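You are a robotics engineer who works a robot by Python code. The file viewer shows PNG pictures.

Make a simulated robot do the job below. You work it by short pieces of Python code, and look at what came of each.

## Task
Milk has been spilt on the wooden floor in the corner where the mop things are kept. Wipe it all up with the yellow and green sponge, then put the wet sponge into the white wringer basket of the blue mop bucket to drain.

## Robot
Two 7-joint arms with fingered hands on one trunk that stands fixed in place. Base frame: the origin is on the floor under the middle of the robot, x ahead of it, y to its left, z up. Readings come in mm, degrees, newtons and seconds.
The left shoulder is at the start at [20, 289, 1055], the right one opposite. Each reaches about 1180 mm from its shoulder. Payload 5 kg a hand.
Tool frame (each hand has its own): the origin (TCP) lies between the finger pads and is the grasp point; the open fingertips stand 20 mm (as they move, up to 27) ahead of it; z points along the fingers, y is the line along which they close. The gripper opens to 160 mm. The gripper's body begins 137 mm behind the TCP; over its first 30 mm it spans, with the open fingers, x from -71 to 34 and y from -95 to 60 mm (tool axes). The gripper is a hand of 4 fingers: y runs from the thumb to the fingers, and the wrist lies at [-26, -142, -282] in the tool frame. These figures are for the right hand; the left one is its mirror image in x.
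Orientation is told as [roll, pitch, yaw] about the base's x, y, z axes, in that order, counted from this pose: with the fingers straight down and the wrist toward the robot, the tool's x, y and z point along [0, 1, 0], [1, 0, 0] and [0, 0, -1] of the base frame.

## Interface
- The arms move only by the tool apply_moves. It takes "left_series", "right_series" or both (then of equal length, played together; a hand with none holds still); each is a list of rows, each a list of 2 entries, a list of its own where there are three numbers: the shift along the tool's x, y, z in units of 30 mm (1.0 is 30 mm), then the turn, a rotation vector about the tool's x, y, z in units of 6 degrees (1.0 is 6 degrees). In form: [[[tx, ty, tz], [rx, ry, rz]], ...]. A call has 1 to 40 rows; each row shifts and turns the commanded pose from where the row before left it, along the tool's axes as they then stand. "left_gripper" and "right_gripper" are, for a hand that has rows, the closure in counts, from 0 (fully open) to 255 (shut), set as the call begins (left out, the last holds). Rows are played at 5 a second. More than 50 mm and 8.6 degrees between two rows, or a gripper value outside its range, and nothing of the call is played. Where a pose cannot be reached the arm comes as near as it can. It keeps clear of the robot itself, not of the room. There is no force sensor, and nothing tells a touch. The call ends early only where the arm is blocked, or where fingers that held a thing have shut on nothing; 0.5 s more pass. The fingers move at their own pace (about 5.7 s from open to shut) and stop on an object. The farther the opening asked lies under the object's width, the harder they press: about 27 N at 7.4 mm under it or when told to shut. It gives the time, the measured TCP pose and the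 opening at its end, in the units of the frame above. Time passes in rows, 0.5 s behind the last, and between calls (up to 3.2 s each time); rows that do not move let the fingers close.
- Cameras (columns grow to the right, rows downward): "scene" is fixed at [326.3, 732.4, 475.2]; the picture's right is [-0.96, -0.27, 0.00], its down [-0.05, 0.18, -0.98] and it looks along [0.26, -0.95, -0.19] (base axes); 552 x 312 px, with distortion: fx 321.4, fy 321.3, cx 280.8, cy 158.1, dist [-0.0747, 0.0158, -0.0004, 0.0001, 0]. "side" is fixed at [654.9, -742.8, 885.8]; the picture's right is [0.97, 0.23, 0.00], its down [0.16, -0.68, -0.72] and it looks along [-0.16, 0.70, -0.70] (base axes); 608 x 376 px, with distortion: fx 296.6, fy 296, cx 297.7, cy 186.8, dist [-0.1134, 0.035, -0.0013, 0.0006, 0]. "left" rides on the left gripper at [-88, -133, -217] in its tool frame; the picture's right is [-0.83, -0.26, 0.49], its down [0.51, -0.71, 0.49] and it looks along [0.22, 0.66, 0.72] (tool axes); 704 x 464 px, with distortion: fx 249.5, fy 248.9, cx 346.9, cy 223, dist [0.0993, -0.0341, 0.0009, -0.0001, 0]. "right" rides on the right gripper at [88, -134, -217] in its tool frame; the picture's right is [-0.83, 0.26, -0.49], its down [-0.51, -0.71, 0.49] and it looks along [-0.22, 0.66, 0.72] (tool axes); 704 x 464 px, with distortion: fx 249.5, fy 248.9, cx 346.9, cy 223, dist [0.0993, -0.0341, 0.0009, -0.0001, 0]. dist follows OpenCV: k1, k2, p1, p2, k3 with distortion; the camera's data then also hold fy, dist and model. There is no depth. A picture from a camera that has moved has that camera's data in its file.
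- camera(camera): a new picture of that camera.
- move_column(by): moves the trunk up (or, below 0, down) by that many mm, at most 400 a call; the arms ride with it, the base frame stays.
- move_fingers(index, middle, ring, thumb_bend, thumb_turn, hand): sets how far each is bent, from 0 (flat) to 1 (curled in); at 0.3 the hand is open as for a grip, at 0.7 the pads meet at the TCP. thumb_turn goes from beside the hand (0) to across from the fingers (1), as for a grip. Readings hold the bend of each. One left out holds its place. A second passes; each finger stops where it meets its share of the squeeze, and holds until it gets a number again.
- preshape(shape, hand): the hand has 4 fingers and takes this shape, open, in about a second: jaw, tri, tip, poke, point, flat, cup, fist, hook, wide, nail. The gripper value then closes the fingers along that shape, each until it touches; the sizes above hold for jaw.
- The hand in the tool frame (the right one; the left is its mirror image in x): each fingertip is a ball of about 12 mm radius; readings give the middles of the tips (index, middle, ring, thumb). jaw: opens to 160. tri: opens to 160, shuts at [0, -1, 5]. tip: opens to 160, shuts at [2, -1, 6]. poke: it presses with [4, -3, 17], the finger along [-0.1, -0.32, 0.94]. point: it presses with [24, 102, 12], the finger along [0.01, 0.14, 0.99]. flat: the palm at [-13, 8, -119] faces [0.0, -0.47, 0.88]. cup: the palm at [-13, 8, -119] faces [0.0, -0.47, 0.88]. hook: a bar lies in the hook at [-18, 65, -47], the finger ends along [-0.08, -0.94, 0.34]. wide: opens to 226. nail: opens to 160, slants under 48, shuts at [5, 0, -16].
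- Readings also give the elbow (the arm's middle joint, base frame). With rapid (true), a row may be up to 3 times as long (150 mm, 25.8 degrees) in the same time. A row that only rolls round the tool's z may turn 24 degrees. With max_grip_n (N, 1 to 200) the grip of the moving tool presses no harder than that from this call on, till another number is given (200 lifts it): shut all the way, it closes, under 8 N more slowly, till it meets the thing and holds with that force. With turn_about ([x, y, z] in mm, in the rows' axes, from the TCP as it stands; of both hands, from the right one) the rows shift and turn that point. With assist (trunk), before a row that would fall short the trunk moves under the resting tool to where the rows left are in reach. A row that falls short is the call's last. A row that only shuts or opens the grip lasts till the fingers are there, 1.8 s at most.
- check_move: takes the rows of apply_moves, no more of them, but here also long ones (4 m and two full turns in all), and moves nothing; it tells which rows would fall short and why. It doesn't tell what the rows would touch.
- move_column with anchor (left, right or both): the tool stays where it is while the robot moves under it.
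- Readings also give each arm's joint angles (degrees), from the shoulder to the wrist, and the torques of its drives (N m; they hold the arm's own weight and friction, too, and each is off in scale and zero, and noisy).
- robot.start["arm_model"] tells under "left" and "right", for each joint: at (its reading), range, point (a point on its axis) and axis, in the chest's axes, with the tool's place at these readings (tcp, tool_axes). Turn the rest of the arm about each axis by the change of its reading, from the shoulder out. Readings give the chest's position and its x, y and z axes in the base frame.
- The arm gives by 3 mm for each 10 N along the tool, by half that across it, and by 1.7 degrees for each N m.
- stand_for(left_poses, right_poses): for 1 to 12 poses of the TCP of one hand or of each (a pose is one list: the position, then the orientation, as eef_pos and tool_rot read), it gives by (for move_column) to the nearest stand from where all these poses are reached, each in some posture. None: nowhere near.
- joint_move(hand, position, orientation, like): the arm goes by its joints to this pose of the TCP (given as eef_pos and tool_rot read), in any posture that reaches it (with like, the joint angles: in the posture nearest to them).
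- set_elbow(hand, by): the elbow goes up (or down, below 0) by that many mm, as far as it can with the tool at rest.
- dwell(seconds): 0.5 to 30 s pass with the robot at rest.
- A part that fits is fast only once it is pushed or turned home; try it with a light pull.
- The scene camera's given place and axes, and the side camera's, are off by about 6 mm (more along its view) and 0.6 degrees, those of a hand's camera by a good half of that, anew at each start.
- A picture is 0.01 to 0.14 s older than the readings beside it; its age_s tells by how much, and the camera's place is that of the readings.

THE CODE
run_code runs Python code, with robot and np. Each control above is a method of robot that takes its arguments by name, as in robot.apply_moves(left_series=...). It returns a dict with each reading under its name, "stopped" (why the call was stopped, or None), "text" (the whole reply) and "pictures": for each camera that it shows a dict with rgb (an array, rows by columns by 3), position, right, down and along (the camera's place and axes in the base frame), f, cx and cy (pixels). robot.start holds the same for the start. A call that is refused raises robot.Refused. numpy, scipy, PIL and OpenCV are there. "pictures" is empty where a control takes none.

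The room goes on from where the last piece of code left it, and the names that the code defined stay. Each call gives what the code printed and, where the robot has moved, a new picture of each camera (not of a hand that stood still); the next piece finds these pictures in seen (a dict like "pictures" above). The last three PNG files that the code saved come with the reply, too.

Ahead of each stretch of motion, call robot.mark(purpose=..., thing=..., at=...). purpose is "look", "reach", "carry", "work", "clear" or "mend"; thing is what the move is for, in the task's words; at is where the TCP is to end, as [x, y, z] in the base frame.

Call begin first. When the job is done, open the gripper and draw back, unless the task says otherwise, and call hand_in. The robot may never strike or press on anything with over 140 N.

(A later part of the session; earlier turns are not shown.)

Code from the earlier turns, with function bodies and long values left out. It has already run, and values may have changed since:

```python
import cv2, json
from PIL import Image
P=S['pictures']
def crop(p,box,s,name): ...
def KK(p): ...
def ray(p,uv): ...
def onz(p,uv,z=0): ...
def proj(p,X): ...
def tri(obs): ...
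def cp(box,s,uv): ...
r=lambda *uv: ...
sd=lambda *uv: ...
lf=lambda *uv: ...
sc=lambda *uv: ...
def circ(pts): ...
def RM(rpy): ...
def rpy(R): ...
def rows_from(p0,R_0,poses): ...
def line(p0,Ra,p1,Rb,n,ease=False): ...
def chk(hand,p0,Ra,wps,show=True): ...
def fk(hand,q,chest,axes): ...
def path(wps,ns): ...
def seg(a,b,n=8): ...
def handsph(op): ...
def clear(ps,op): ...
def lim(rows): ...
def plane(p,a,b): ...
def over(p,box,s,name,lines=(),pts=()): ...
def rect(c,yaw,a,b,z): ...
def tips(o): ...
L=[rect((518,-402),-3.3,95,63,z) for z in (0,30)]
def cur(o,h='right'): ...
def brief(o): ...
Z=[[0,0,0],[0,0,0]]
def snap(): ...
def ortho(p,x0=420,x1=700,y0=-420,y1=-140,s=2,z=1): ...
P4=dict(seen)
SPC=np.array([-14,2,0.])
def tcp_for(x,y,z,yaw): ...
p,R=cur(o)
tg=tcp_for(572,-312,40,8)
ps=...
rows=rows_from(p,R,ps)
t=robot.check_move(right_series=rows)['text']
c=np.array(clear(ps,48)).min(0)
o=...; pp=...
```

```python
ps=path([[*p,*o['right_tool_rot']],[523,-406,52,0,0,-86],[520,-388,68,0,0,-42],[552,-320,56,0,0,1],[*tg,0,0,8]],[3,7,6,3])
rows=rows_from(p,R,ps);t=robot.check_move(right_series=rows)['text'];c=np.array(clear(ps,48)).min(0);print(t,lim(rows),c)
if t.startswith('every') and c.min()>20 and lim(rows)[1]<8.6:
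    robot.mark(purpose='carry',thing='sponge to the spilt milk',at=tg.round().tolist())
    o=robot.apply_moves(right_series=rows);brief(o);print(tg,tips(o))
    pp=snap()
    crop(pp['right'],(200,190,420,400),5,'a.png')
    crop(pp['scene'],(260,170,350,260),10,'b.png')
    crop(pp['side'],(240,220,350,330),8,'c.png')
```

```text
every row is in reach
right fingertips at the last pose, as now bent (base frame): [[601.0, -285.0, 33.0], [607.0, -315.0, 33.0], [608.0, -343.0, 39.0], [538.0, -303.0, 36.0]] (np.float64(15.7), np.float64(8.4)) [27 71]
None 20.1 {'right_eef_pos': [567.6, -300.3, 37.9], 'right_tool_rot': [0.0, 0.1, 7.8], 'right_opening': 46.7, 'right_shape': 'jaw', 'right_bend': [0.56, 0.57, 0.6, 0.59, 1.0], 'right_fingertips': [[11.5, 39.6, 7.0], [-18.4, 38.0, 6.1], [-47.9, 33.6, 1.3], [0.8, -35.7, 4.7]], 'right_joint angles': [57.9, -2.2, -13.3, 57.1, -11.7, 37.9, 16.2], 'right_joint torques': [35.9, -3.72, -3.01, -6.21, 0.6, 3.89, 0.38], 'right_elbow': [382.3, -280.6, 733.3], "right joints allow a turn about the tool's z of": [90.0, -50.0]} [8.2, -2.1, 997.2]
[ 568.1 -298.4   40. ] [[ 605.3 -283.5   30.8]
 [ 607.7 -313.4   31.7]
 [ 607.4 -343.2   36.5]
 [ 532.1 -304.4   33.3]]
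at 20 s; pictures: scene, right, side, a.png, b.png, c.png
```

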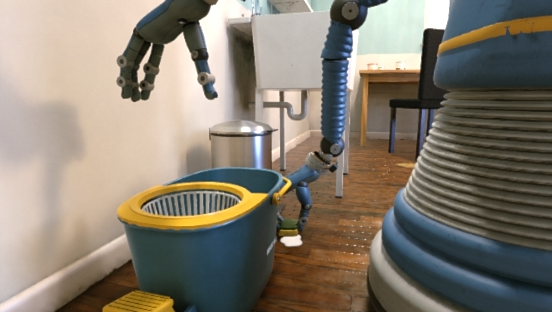

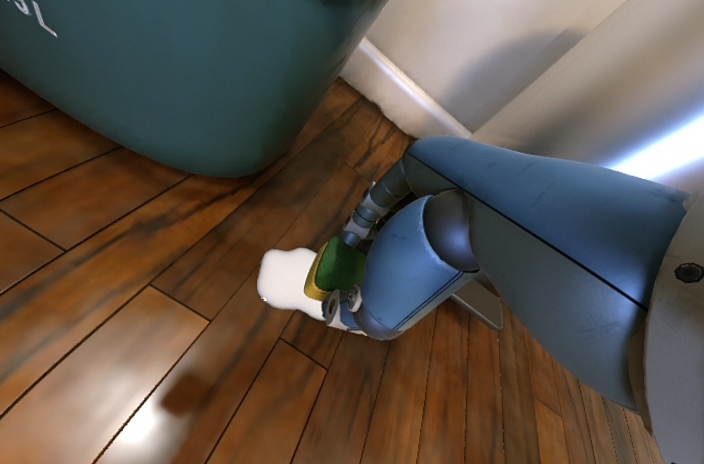

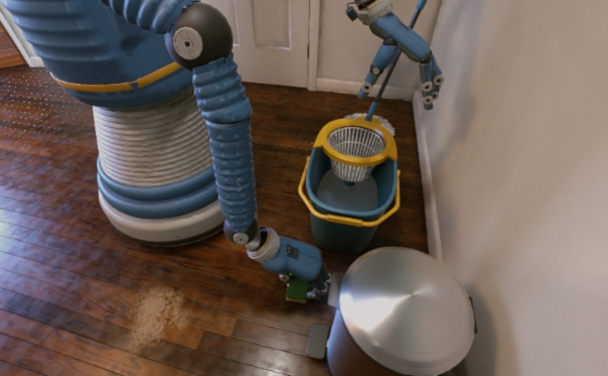

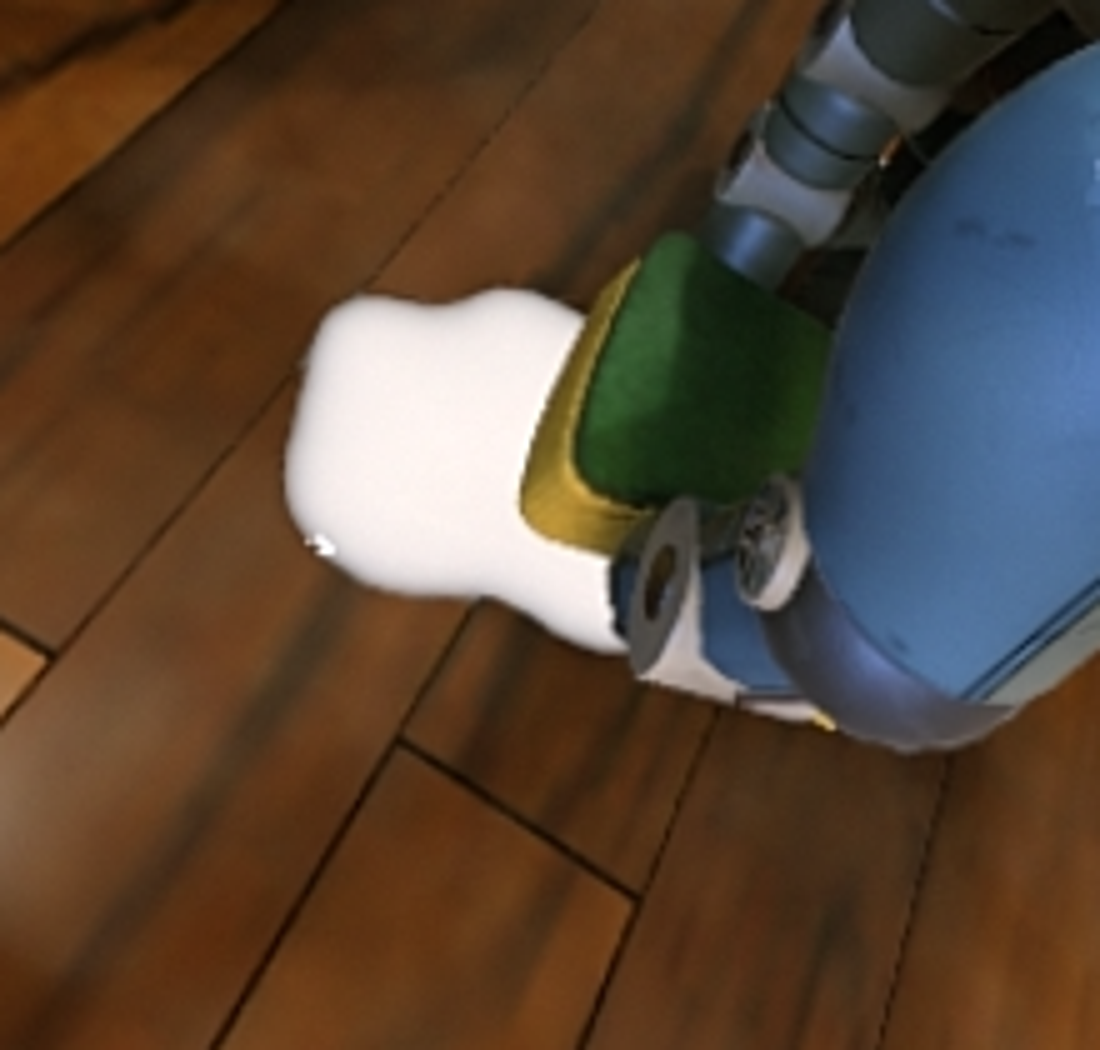

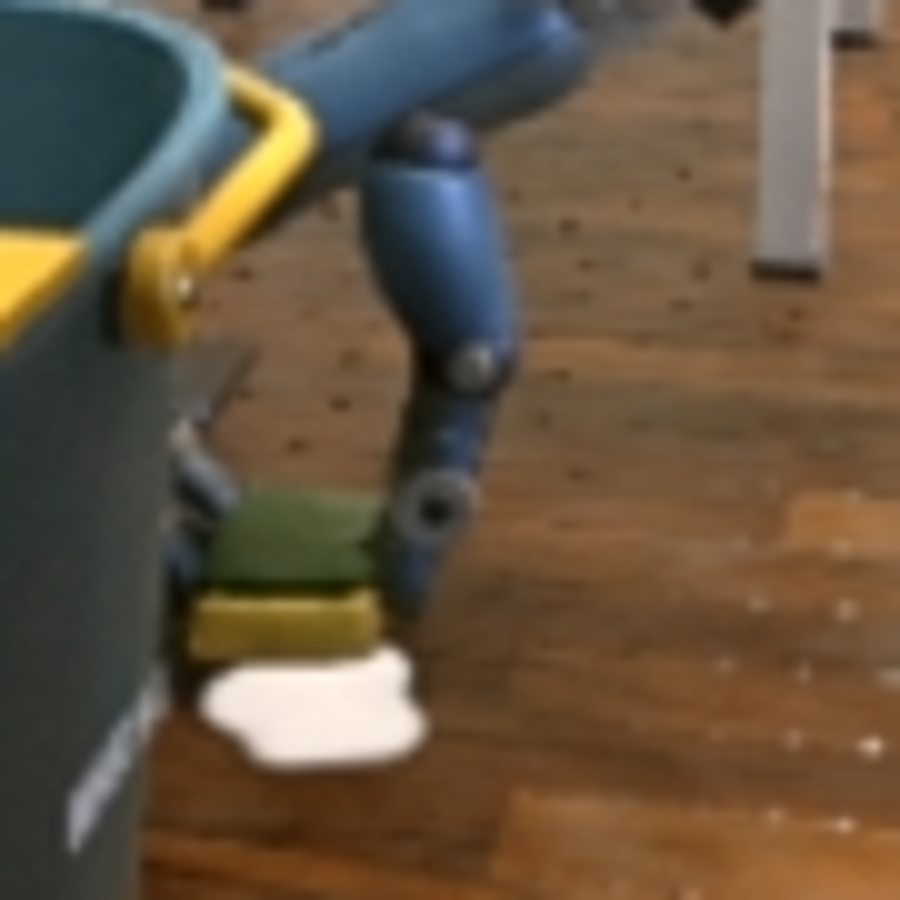

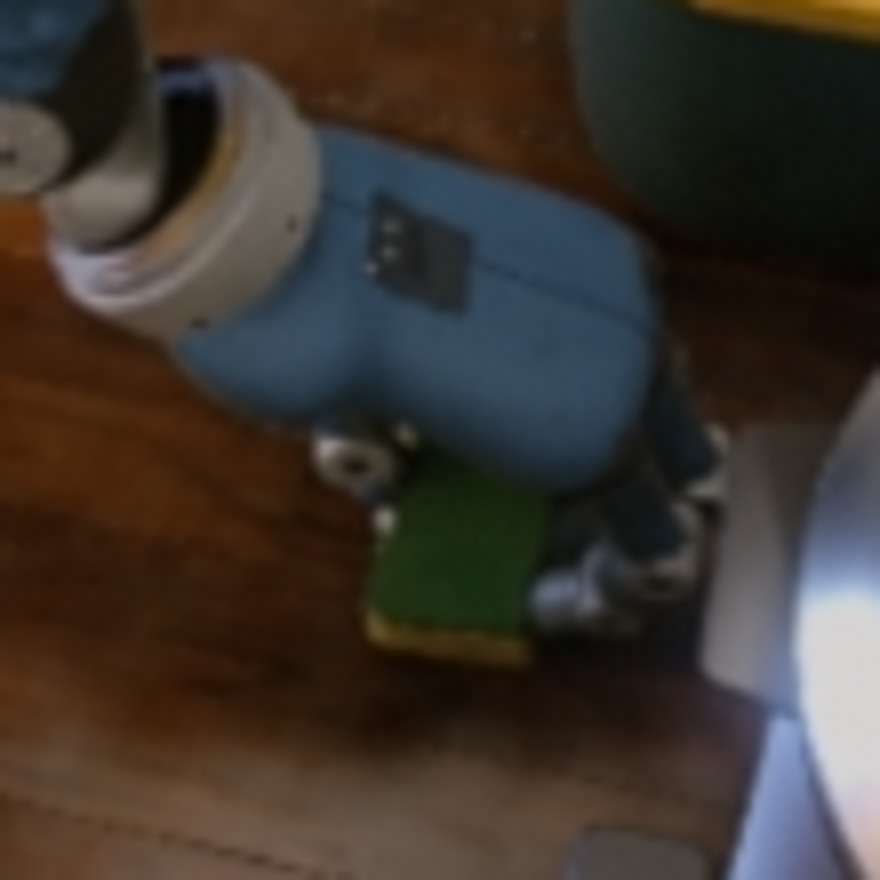

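```python
p,R=cur(o)
W=lambda x,y,z,yaw=8:[*tcp_for(x,y,z,yaw),0,0,yaw]
ps=path([[*p,*o['right_tool_rot']],W(572,-312,24),W(573,-298,23.5),W(572,-258,23.5),W(562,-240,23.5)],[4,6,10,6])
rows=rows_from(p,R,ps);t=robot.check_move(right_series=rows)['text'];c=np.array(clear(ps,48)).min(0);print(t,lim(rows),c)
def show():
    pp=snap()
    crop(pp['right'],(220,190,480,440),4,'a.png')
    crop(pp['scene'],(260,180,350,270),10,'b.png')
    crop(pp['side'],(240,220,350,330),8,'c.png')
    return pp
if t.startswith('every') and c.min()>20:
    robot.mark(purpose='work',thing='wipe the milk with the sponge',at=ps[-1][0].round().tolist())
    o=robot.apply_moves(right_series=rows);brief(o);print(ps[-1][0],tips(o))
    pp=show()
```

```text
every row is in reach
right fingertips at the last pose, as now bent (base frame): [[594.0, -210.0, 18.0], [597.0, -240.0, 19.0], [597.0, -269.0, 24.0], [521.0, -232.0, 19.0]] (np.float64(4.9), np.float64(0.1)) [41 71]
None 25.8 {'right_eef_pos': [557.9, -227.2, 26.1], 'right_tool_rot': [-0.1, -0.4, 8.3], 'right_opening': 45.2, 'right_shape': 'jaw', 'right_bend': [0.56, 0.57, 0.6, 0.6, 1.0], 'right_fingertips': [[11.5, 39.6, 7.0], [-18.4, 38.0, 6.1], [-47.9, 33.6, 1.3], [0.6, -36.1, 6.4]], 'right_joint angles': [55.8, -7.6, -12.7, 55.4, -2.9, 37.3, 10.1], 'right_joint torques': [32.39, -7.84, -1.35, -4.49, -0.14, 3.19, 0.52], 'right_elbow': [367.6, -240.1, 719.5], "right joints allow a turn about the tool's z of": [80.0, -60.0]} [8.0, -1.6, 997.2]
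[ 558.1 -226.4   23.5] [[ 595.5 -210.1   19.4]
 [ 598.2 -239.9   20.3]
 [ 598.1 -269.7   25.1]
 [ 522.1 -231.8   19.4]]
at 26 s; pictures: scene, right, side, a.png, b.png, c.png
```

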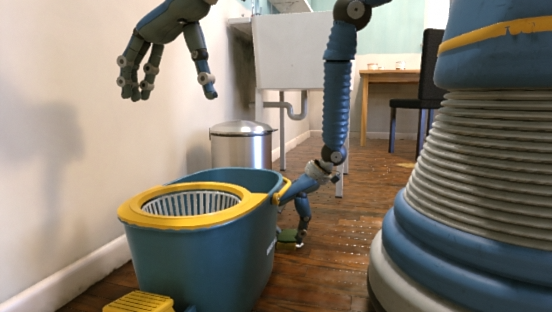

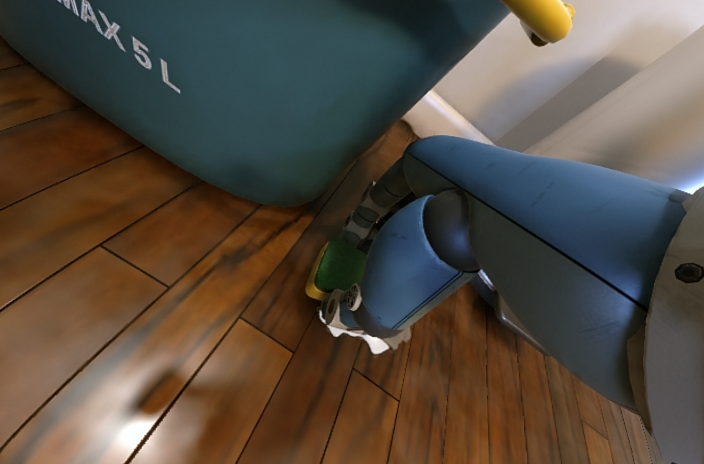

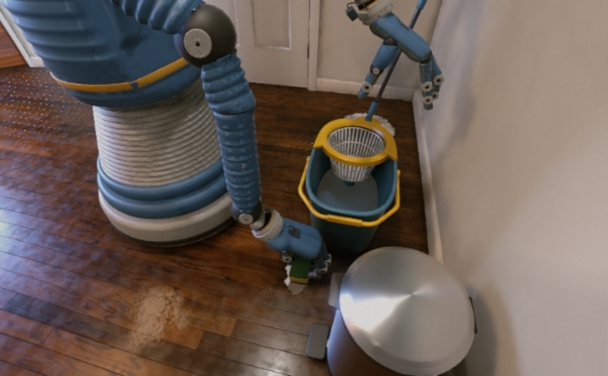

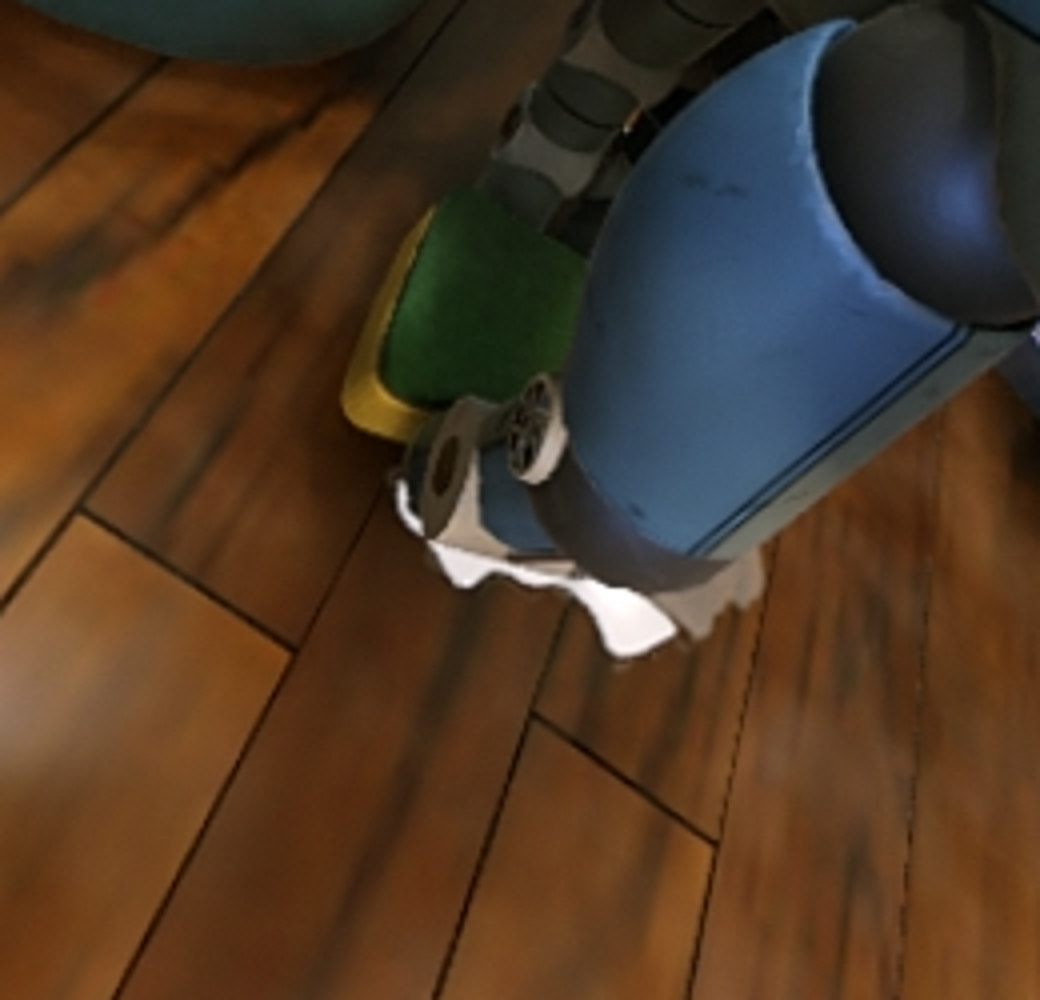

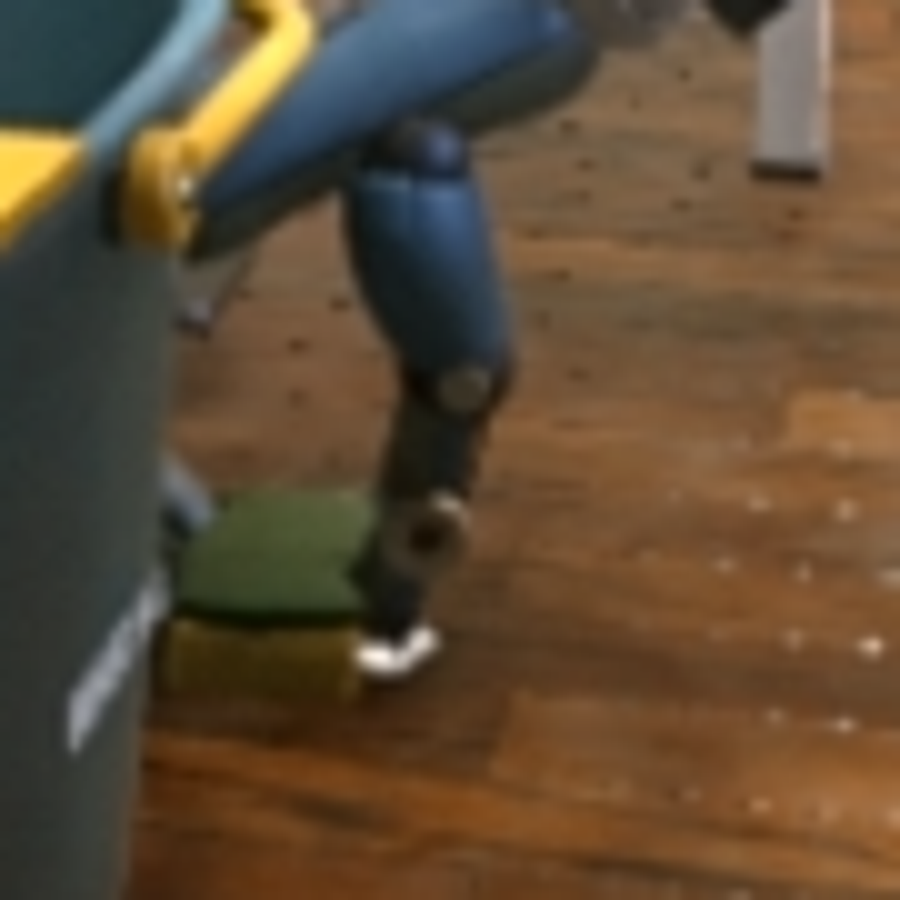

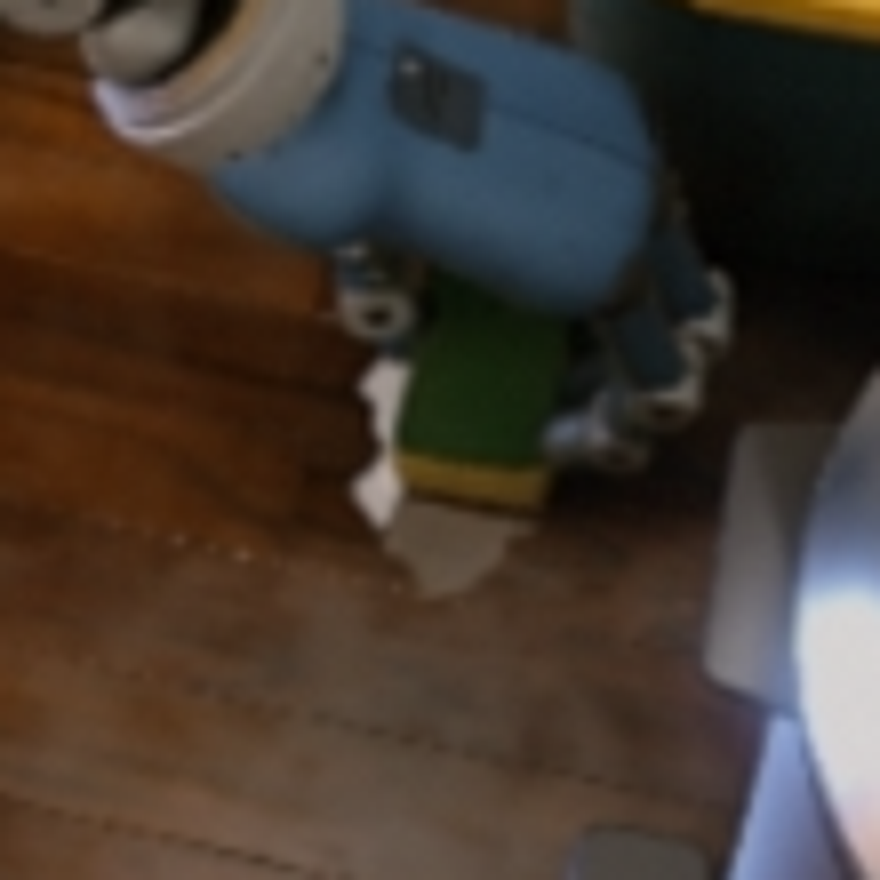

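```python
def go(wps,ns,purpose,thing,minc=20,**kw):
    global o,ps,last
    pn=path([last]+wps,ns)
    rows=rows_from(last[:3],RM(last[3:]),pn);t=robot.check_move(right_series=rows)['text'];c=np.array(clear(pn,48)).min(0);print(t.split('\n')[0],lim(rows),c)
    if not(t.startswith('every') and c.min()>minc and lim(rows)[1]<8.6): print('NOT MOVED');return False
    robot.mark(purpose=purpose,thing=thing,at=pn[-1][0].round().tolist())
    o=robot.apply_moves(right_series=rows,**kw);ps=pn;last=list(wps[-1]);brief(o);print(ps[-1][0],tips(o));return True
last=W(562,-240,23.5)
if go([W(542,-236,23),W(528,-254,23),W(529,-296,23),W(546,-316,23)],[4,5,9,6],'work','wipe the milk with the sponge'):
    pp=show()
```

```text
every row is in reach (np.float64(6.3), np.float64(0.0)) [43 90]
None 31.0 {'right_eef_pos': [540.5, -303.2, 25.2], 'right_tool_rot': [0.1, -0.2, 8.3], 'right_opening': 45.9, 'right_shape': 'jaw', 'right_bend': [0.56, 0.57, 0.6, 0.6, 1.0], 'right_fingertips': [[11.5, 39.6, 7.0], [-18.4, 38.0, 6.1], [-48.5, 33.2, 1.0], [1.2, -35.6, 5.1]], 'right_joint angles': [55.6, -2.4, -14.2, 57.4, -11.0, 40.8, 16.1], 'right_joint torques': [33.65, -1.3, -3.86, -4.94, 0.83, 3.73, 0.27], 'right_elbow': [371.4, -278.9, 715.9], "right joints allow a turn about the tool's z of": [100.0, -60.0]} [7.9, -2.1, 996.7]
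[ 542.1 -302.4   23. ] [[ 578.  -286.1   18.4]
 [ 580.8 -315.9   19.2]
 [ 580.4 -346.4   24.2]
 [ 505.1 -307.1   20. ]]
at 31 s; pictures: scene, right, side, a.png, b.png, c.png
```

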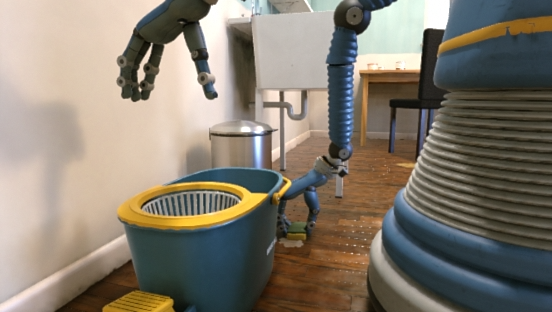

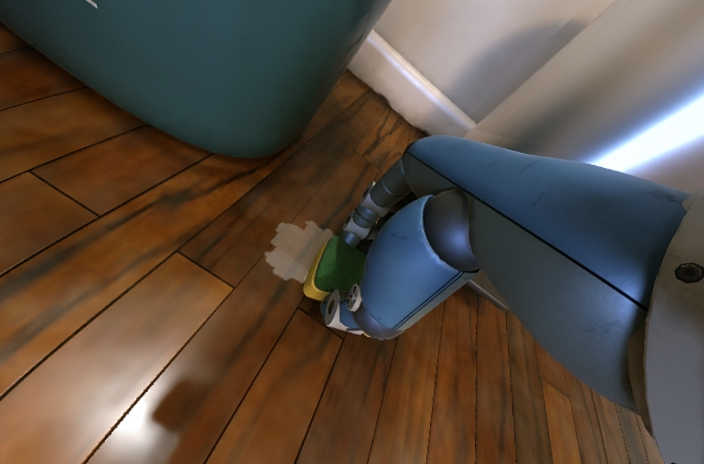

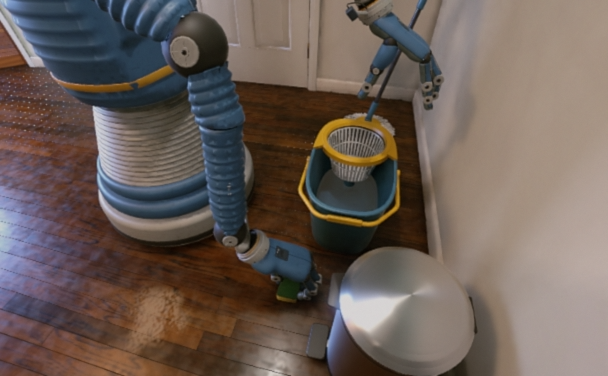

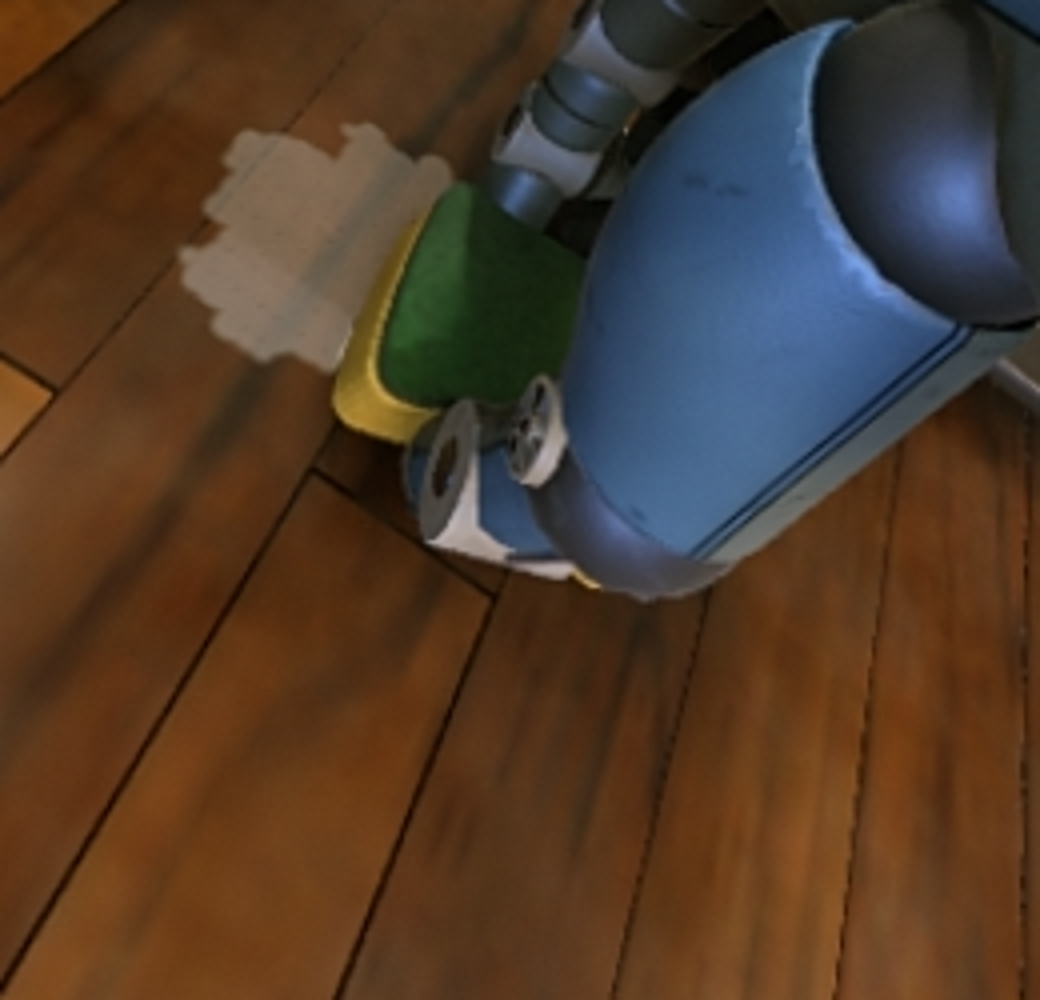

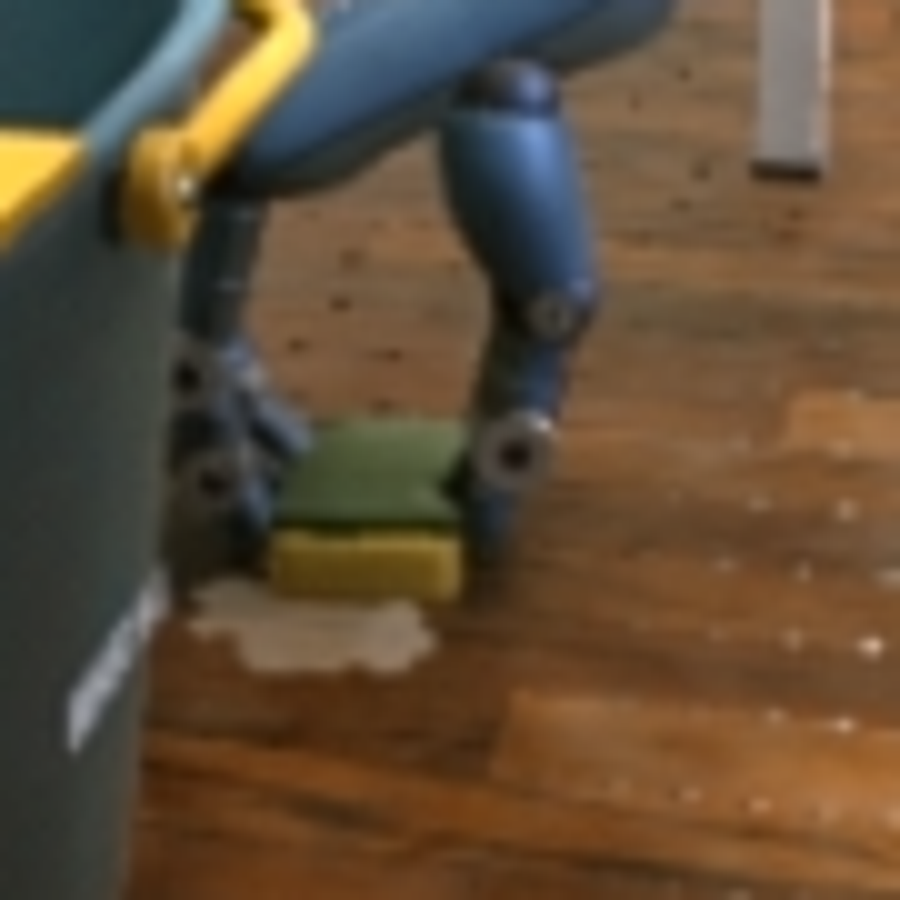

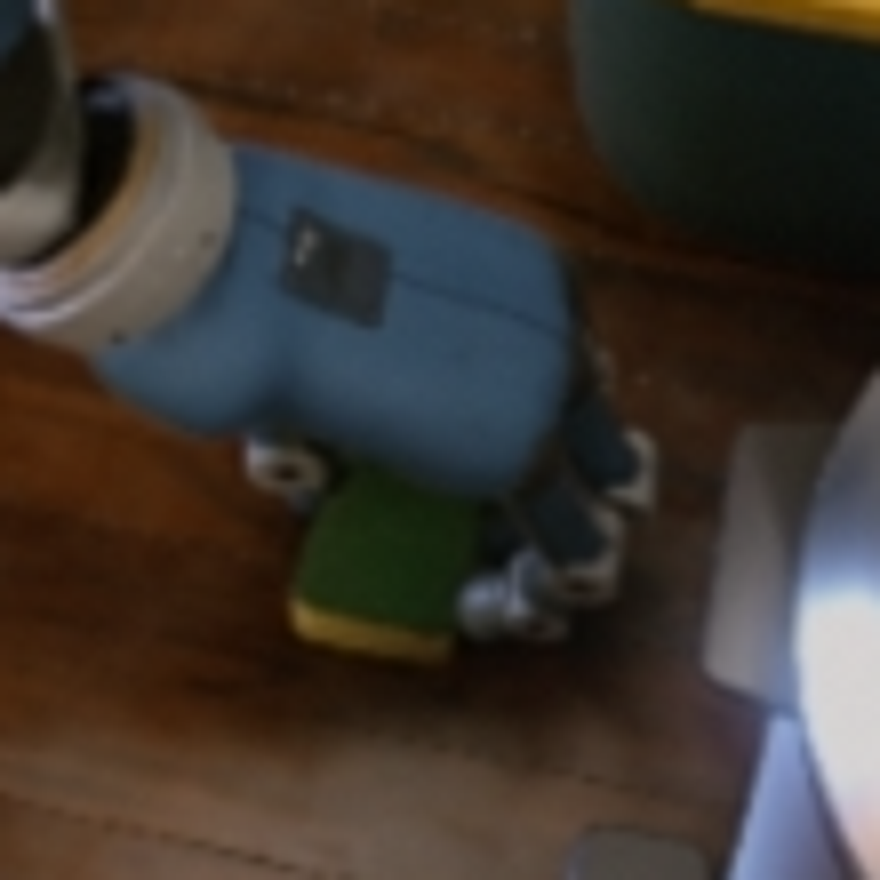

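```python
P5=dict(seen)
if go([W(568,-312,20.5),W(576,-288,20),W(574,-252,20),W(552,-234,20),W(528,-254,20),W(529,-296,20),W(546,-316,20)],[3,3,4,3,3,5,4],'work','wipe the milk with the sponge'):
    pp=show()
```

```text
every row is in reach (np.float64(12.7), np.float64(0.0)) [42 75]
None 36.5 {'right_eef_pos': [542.2, -300.4, 22.5], 'right_tool_rot': [0.2, -0.2, 8.4], 'right_opening': 46.6, 'right_shape': 'jaw', 'right_bend': [0.57, 0.57, 0.6, 0.59, 1.0], 'right_fingertips': [[11.5, 39.6, 7.0], [-18.4, 38.0, 6.1], [-48.5, 33.2, 1.0], [1.2, -35.6, 5.1]], 'right_joint angles': [55.2, -2.8, -15.0, 56.7, -10.8, 40.6, 16.9], 'right_joint torques': [34.84, -1.25, -3.89, -5.47, 0.91, 3.47, 0.32], 'right_elbow': [369.9, -276.6, 713.3], "right joints allow a turn about the tool's z of": [90.0, -60.0]} [6.5, -0.1, 996.6]
[ 542.1 -302.4   20. ] [[ 579.7 -283.2   15.7]
 [ 582.5 -313.    16.5]
 [ 582.1 -343.5   21.4]
 [ 506.8 -304.4   17.3]]
at 36 s; pictures: scene, side, a.png, b.png, c.png
```

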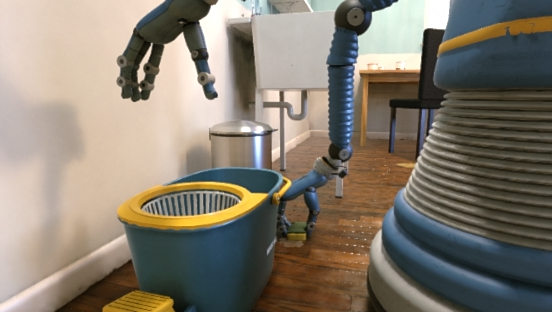

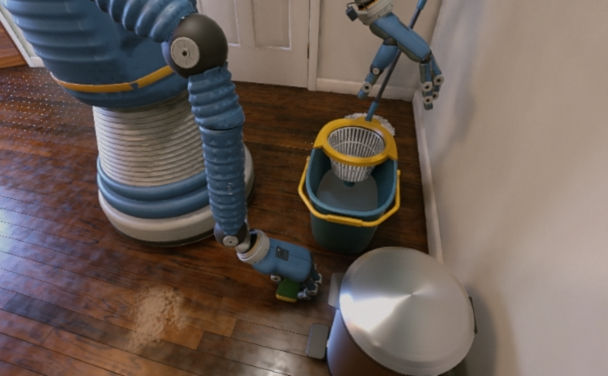

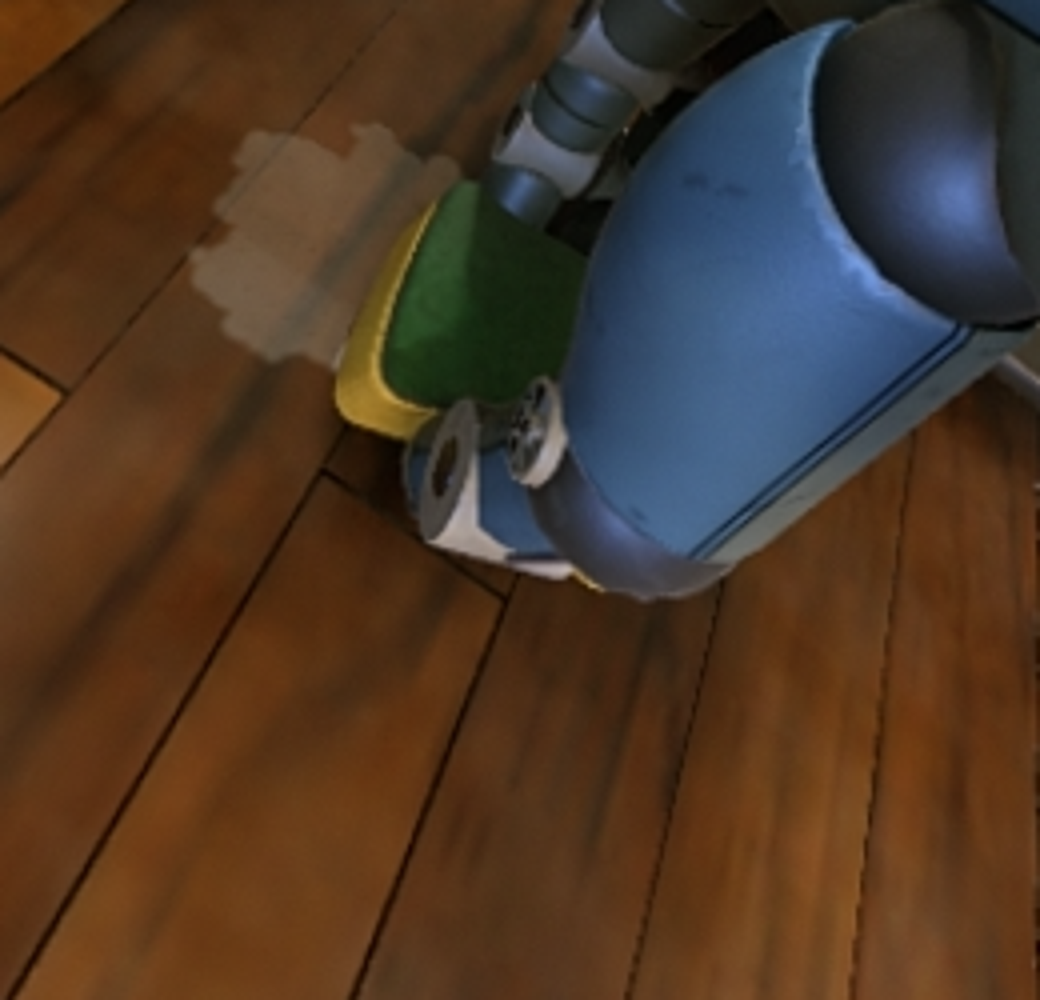

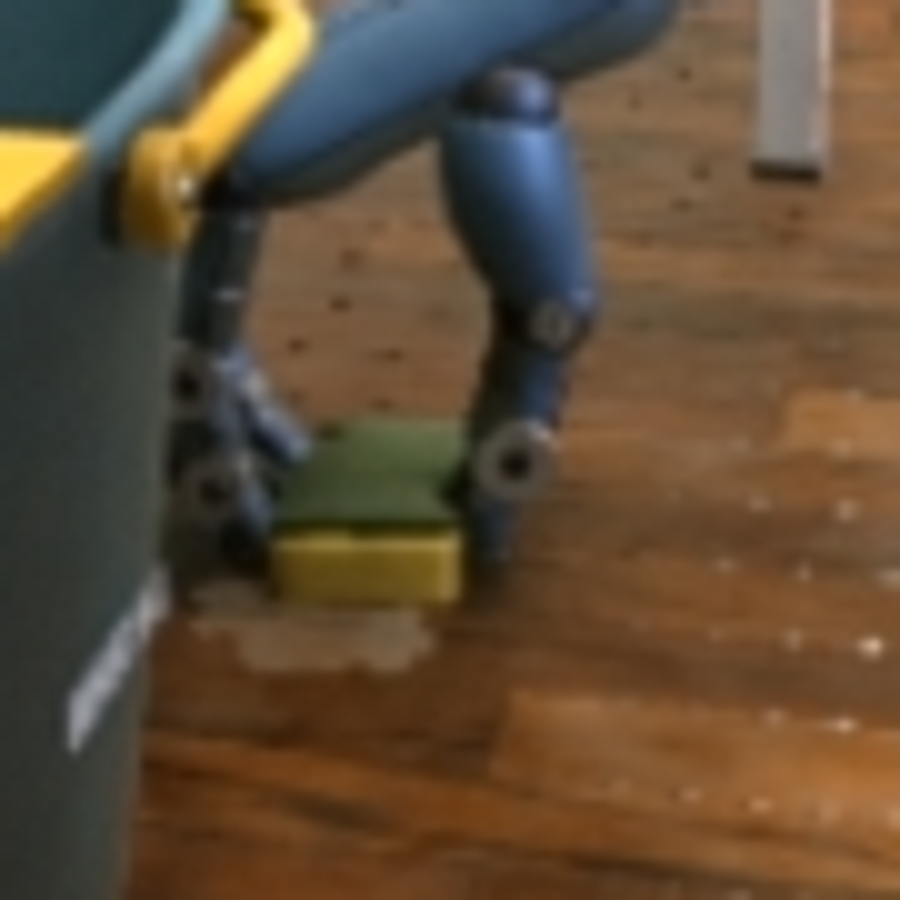

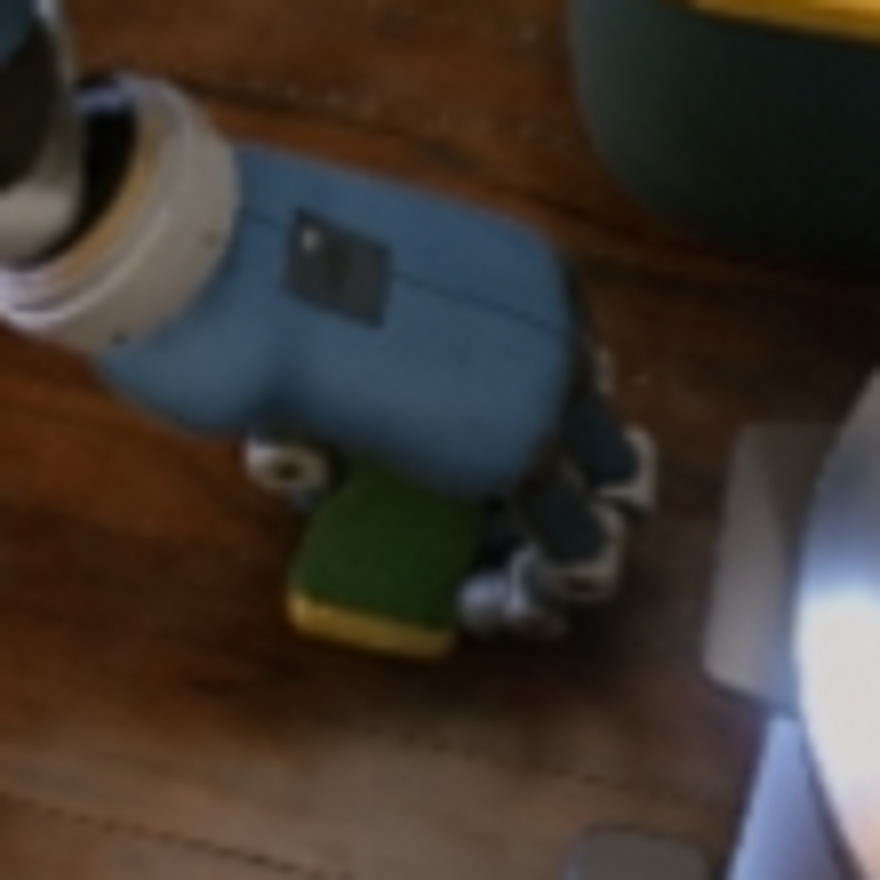

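```python
P6=pp
def loops(n,N,z,a0=-100,c=(552,-274),rx=25,ry=42):
    return [W(c[0]+rx*np.cos(np.radians(a0+360*n*i/N)),c[1]+ry*np.sin(np.radians(a0+360*n*i/N)),z) for i in range(1,N+1)]
if go(loops(3,40,20),[1]*40,'work','wipe the milk with the sponge'):
    pp=show()
```

```text
every row is in reach (np.float64(19.6), np.float64(0.0)) [41 78]
None 45.0 {'right_eef_pos': [543.9, -302.5, 23.1], 'right_tool_rot': [0.2, -0.2, 8.3], 'right_opening': 46.6, 'right_shape': 'jaw', 'right_bend': [0.57, 0.57, 0.6, 0.59, 1.0], 'right_fingertips': [[11.5, 39.6, 7.0], [-18.4, 38.0, 6.1], [-48.5, 33.2, 1.0], [1.2, -35.6, 5.1]], 'right_joint angles': [54.9, -3.2, -16.3, 56.2, -10.5, 40.5, 18.2], 'right_joint torques': [33.14, -1.8, -4.53, -4.18, 0.93, 3.54, 0.28], 'right_elbow': [365.1, -273.0, 714.6], "right joints allow a turn about the tool's z of": [100.0, -50.0]} [8.4, -1.7, 996.9]
[ 543.7 -301.8   20. ] [[ 581.4 -285.4   16.3]
 [ 584.2 -315.2   17.1]
 [ 583.8 -345.7   22. ]
 [ 508.5 -306.4   17.9]]
at 45 s; pictures: scene, side, a.png, b.png, c.png
```

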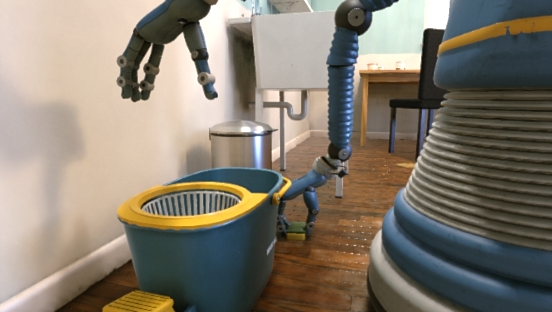

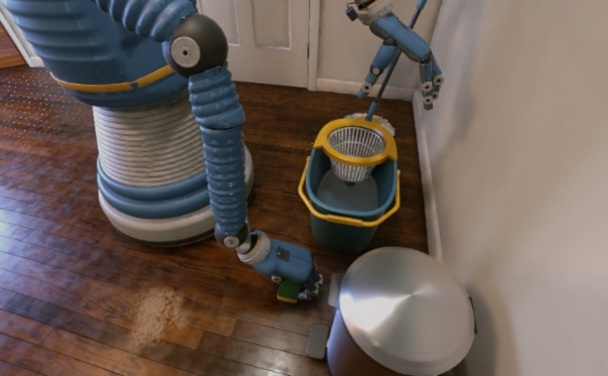

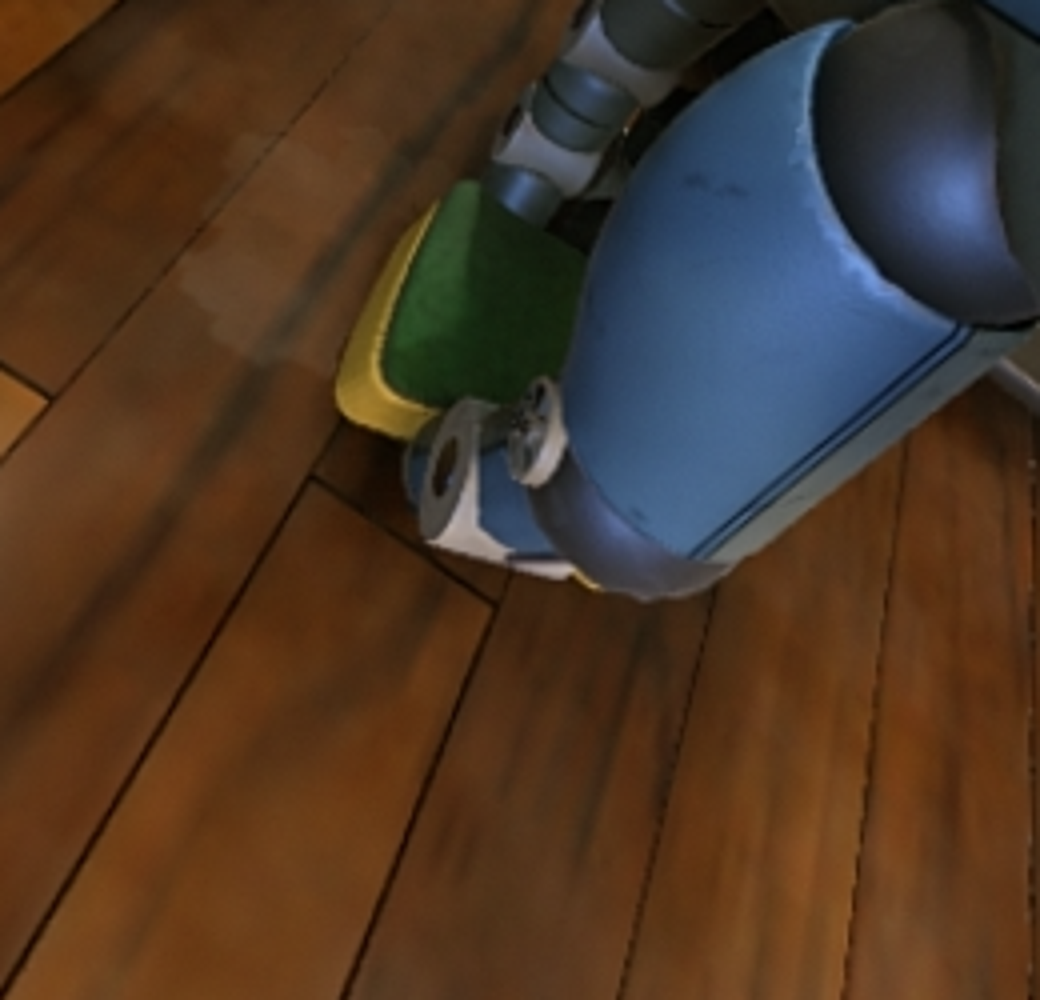

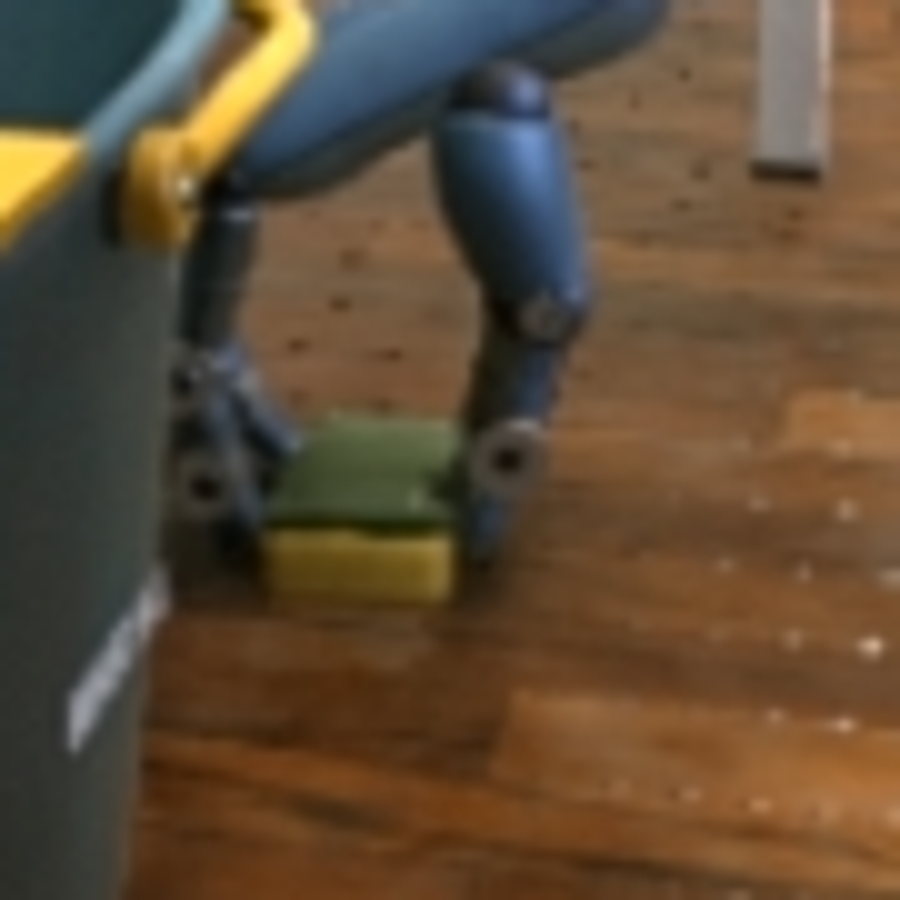

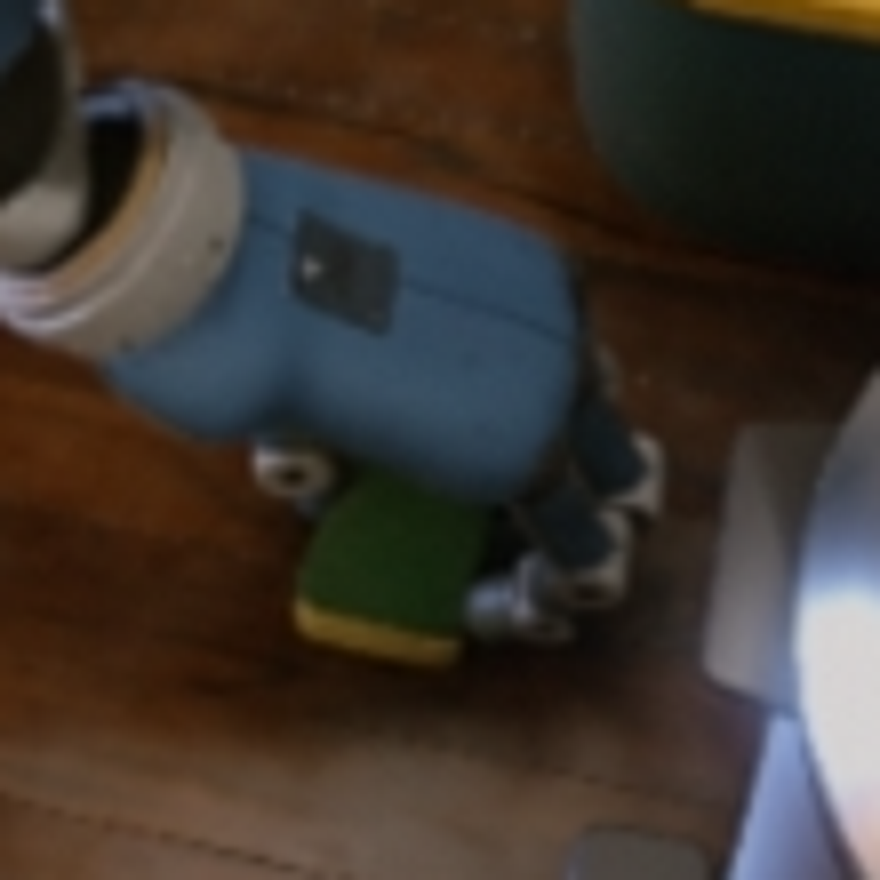

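```python
P7=pp
loop=[(570,-320),(580,-290),(578,-256),(560,-234),(530,-228),(521,-258),(524,-298),(545,-324)]
w=[W(x,y,20) for x,y in loop*2+loop[:5]]
ns=[2]*len(w);ns[8]=1;ns[16]=1
print(sum(ns))
if go(w,ns,'work','wipe the milk with the sponge'):
    pp=show()
```

```text
40
every row is in reach (np.float64(25.3), np.float64(0.0)) [40 68]
None 53.6 {'right_eef_pos': [527.0, -212.0, 22.5], 'right_tool_rot': [0.0, -0.7, 8.3], 'right_opening': 46.6, 'right_shape': 'jaw', 'right_bend': [0.56, 0.57, 0.6, 0.59, 1.0], 'right_fingertips': [[10.0, 39.9, 7.5], [-18.4, 38.0, 6.1], [-48.5, 33.2, 1.0], [-0.3, -35.6, 5.2]], 'right_joint angles': [54.6, -12.0, -18.3, 59.3, 1.4, 41.3, 13.4], 'right_joint torques': [30.04, -6.62, -2.86, -1.81, 0.08, 2.74, 0.43], 'right_elbow': [358.3, -208.6, 715.4], "right joints allow a turn about the tool's z of": [90.0, -70.0]} [8.4, -0.5, 996.6]
[ 526.1 -214.4   20. ] [[ 565.1 -196.3   15.5]
 [ 567.3 -224.7   16.9]
 [ 566.9 -255.2   21.9]
 [ 491.9 -217.4   16.9]]
at 54 s; pictures: scene, right, side, a.png, b.png, c.png
```

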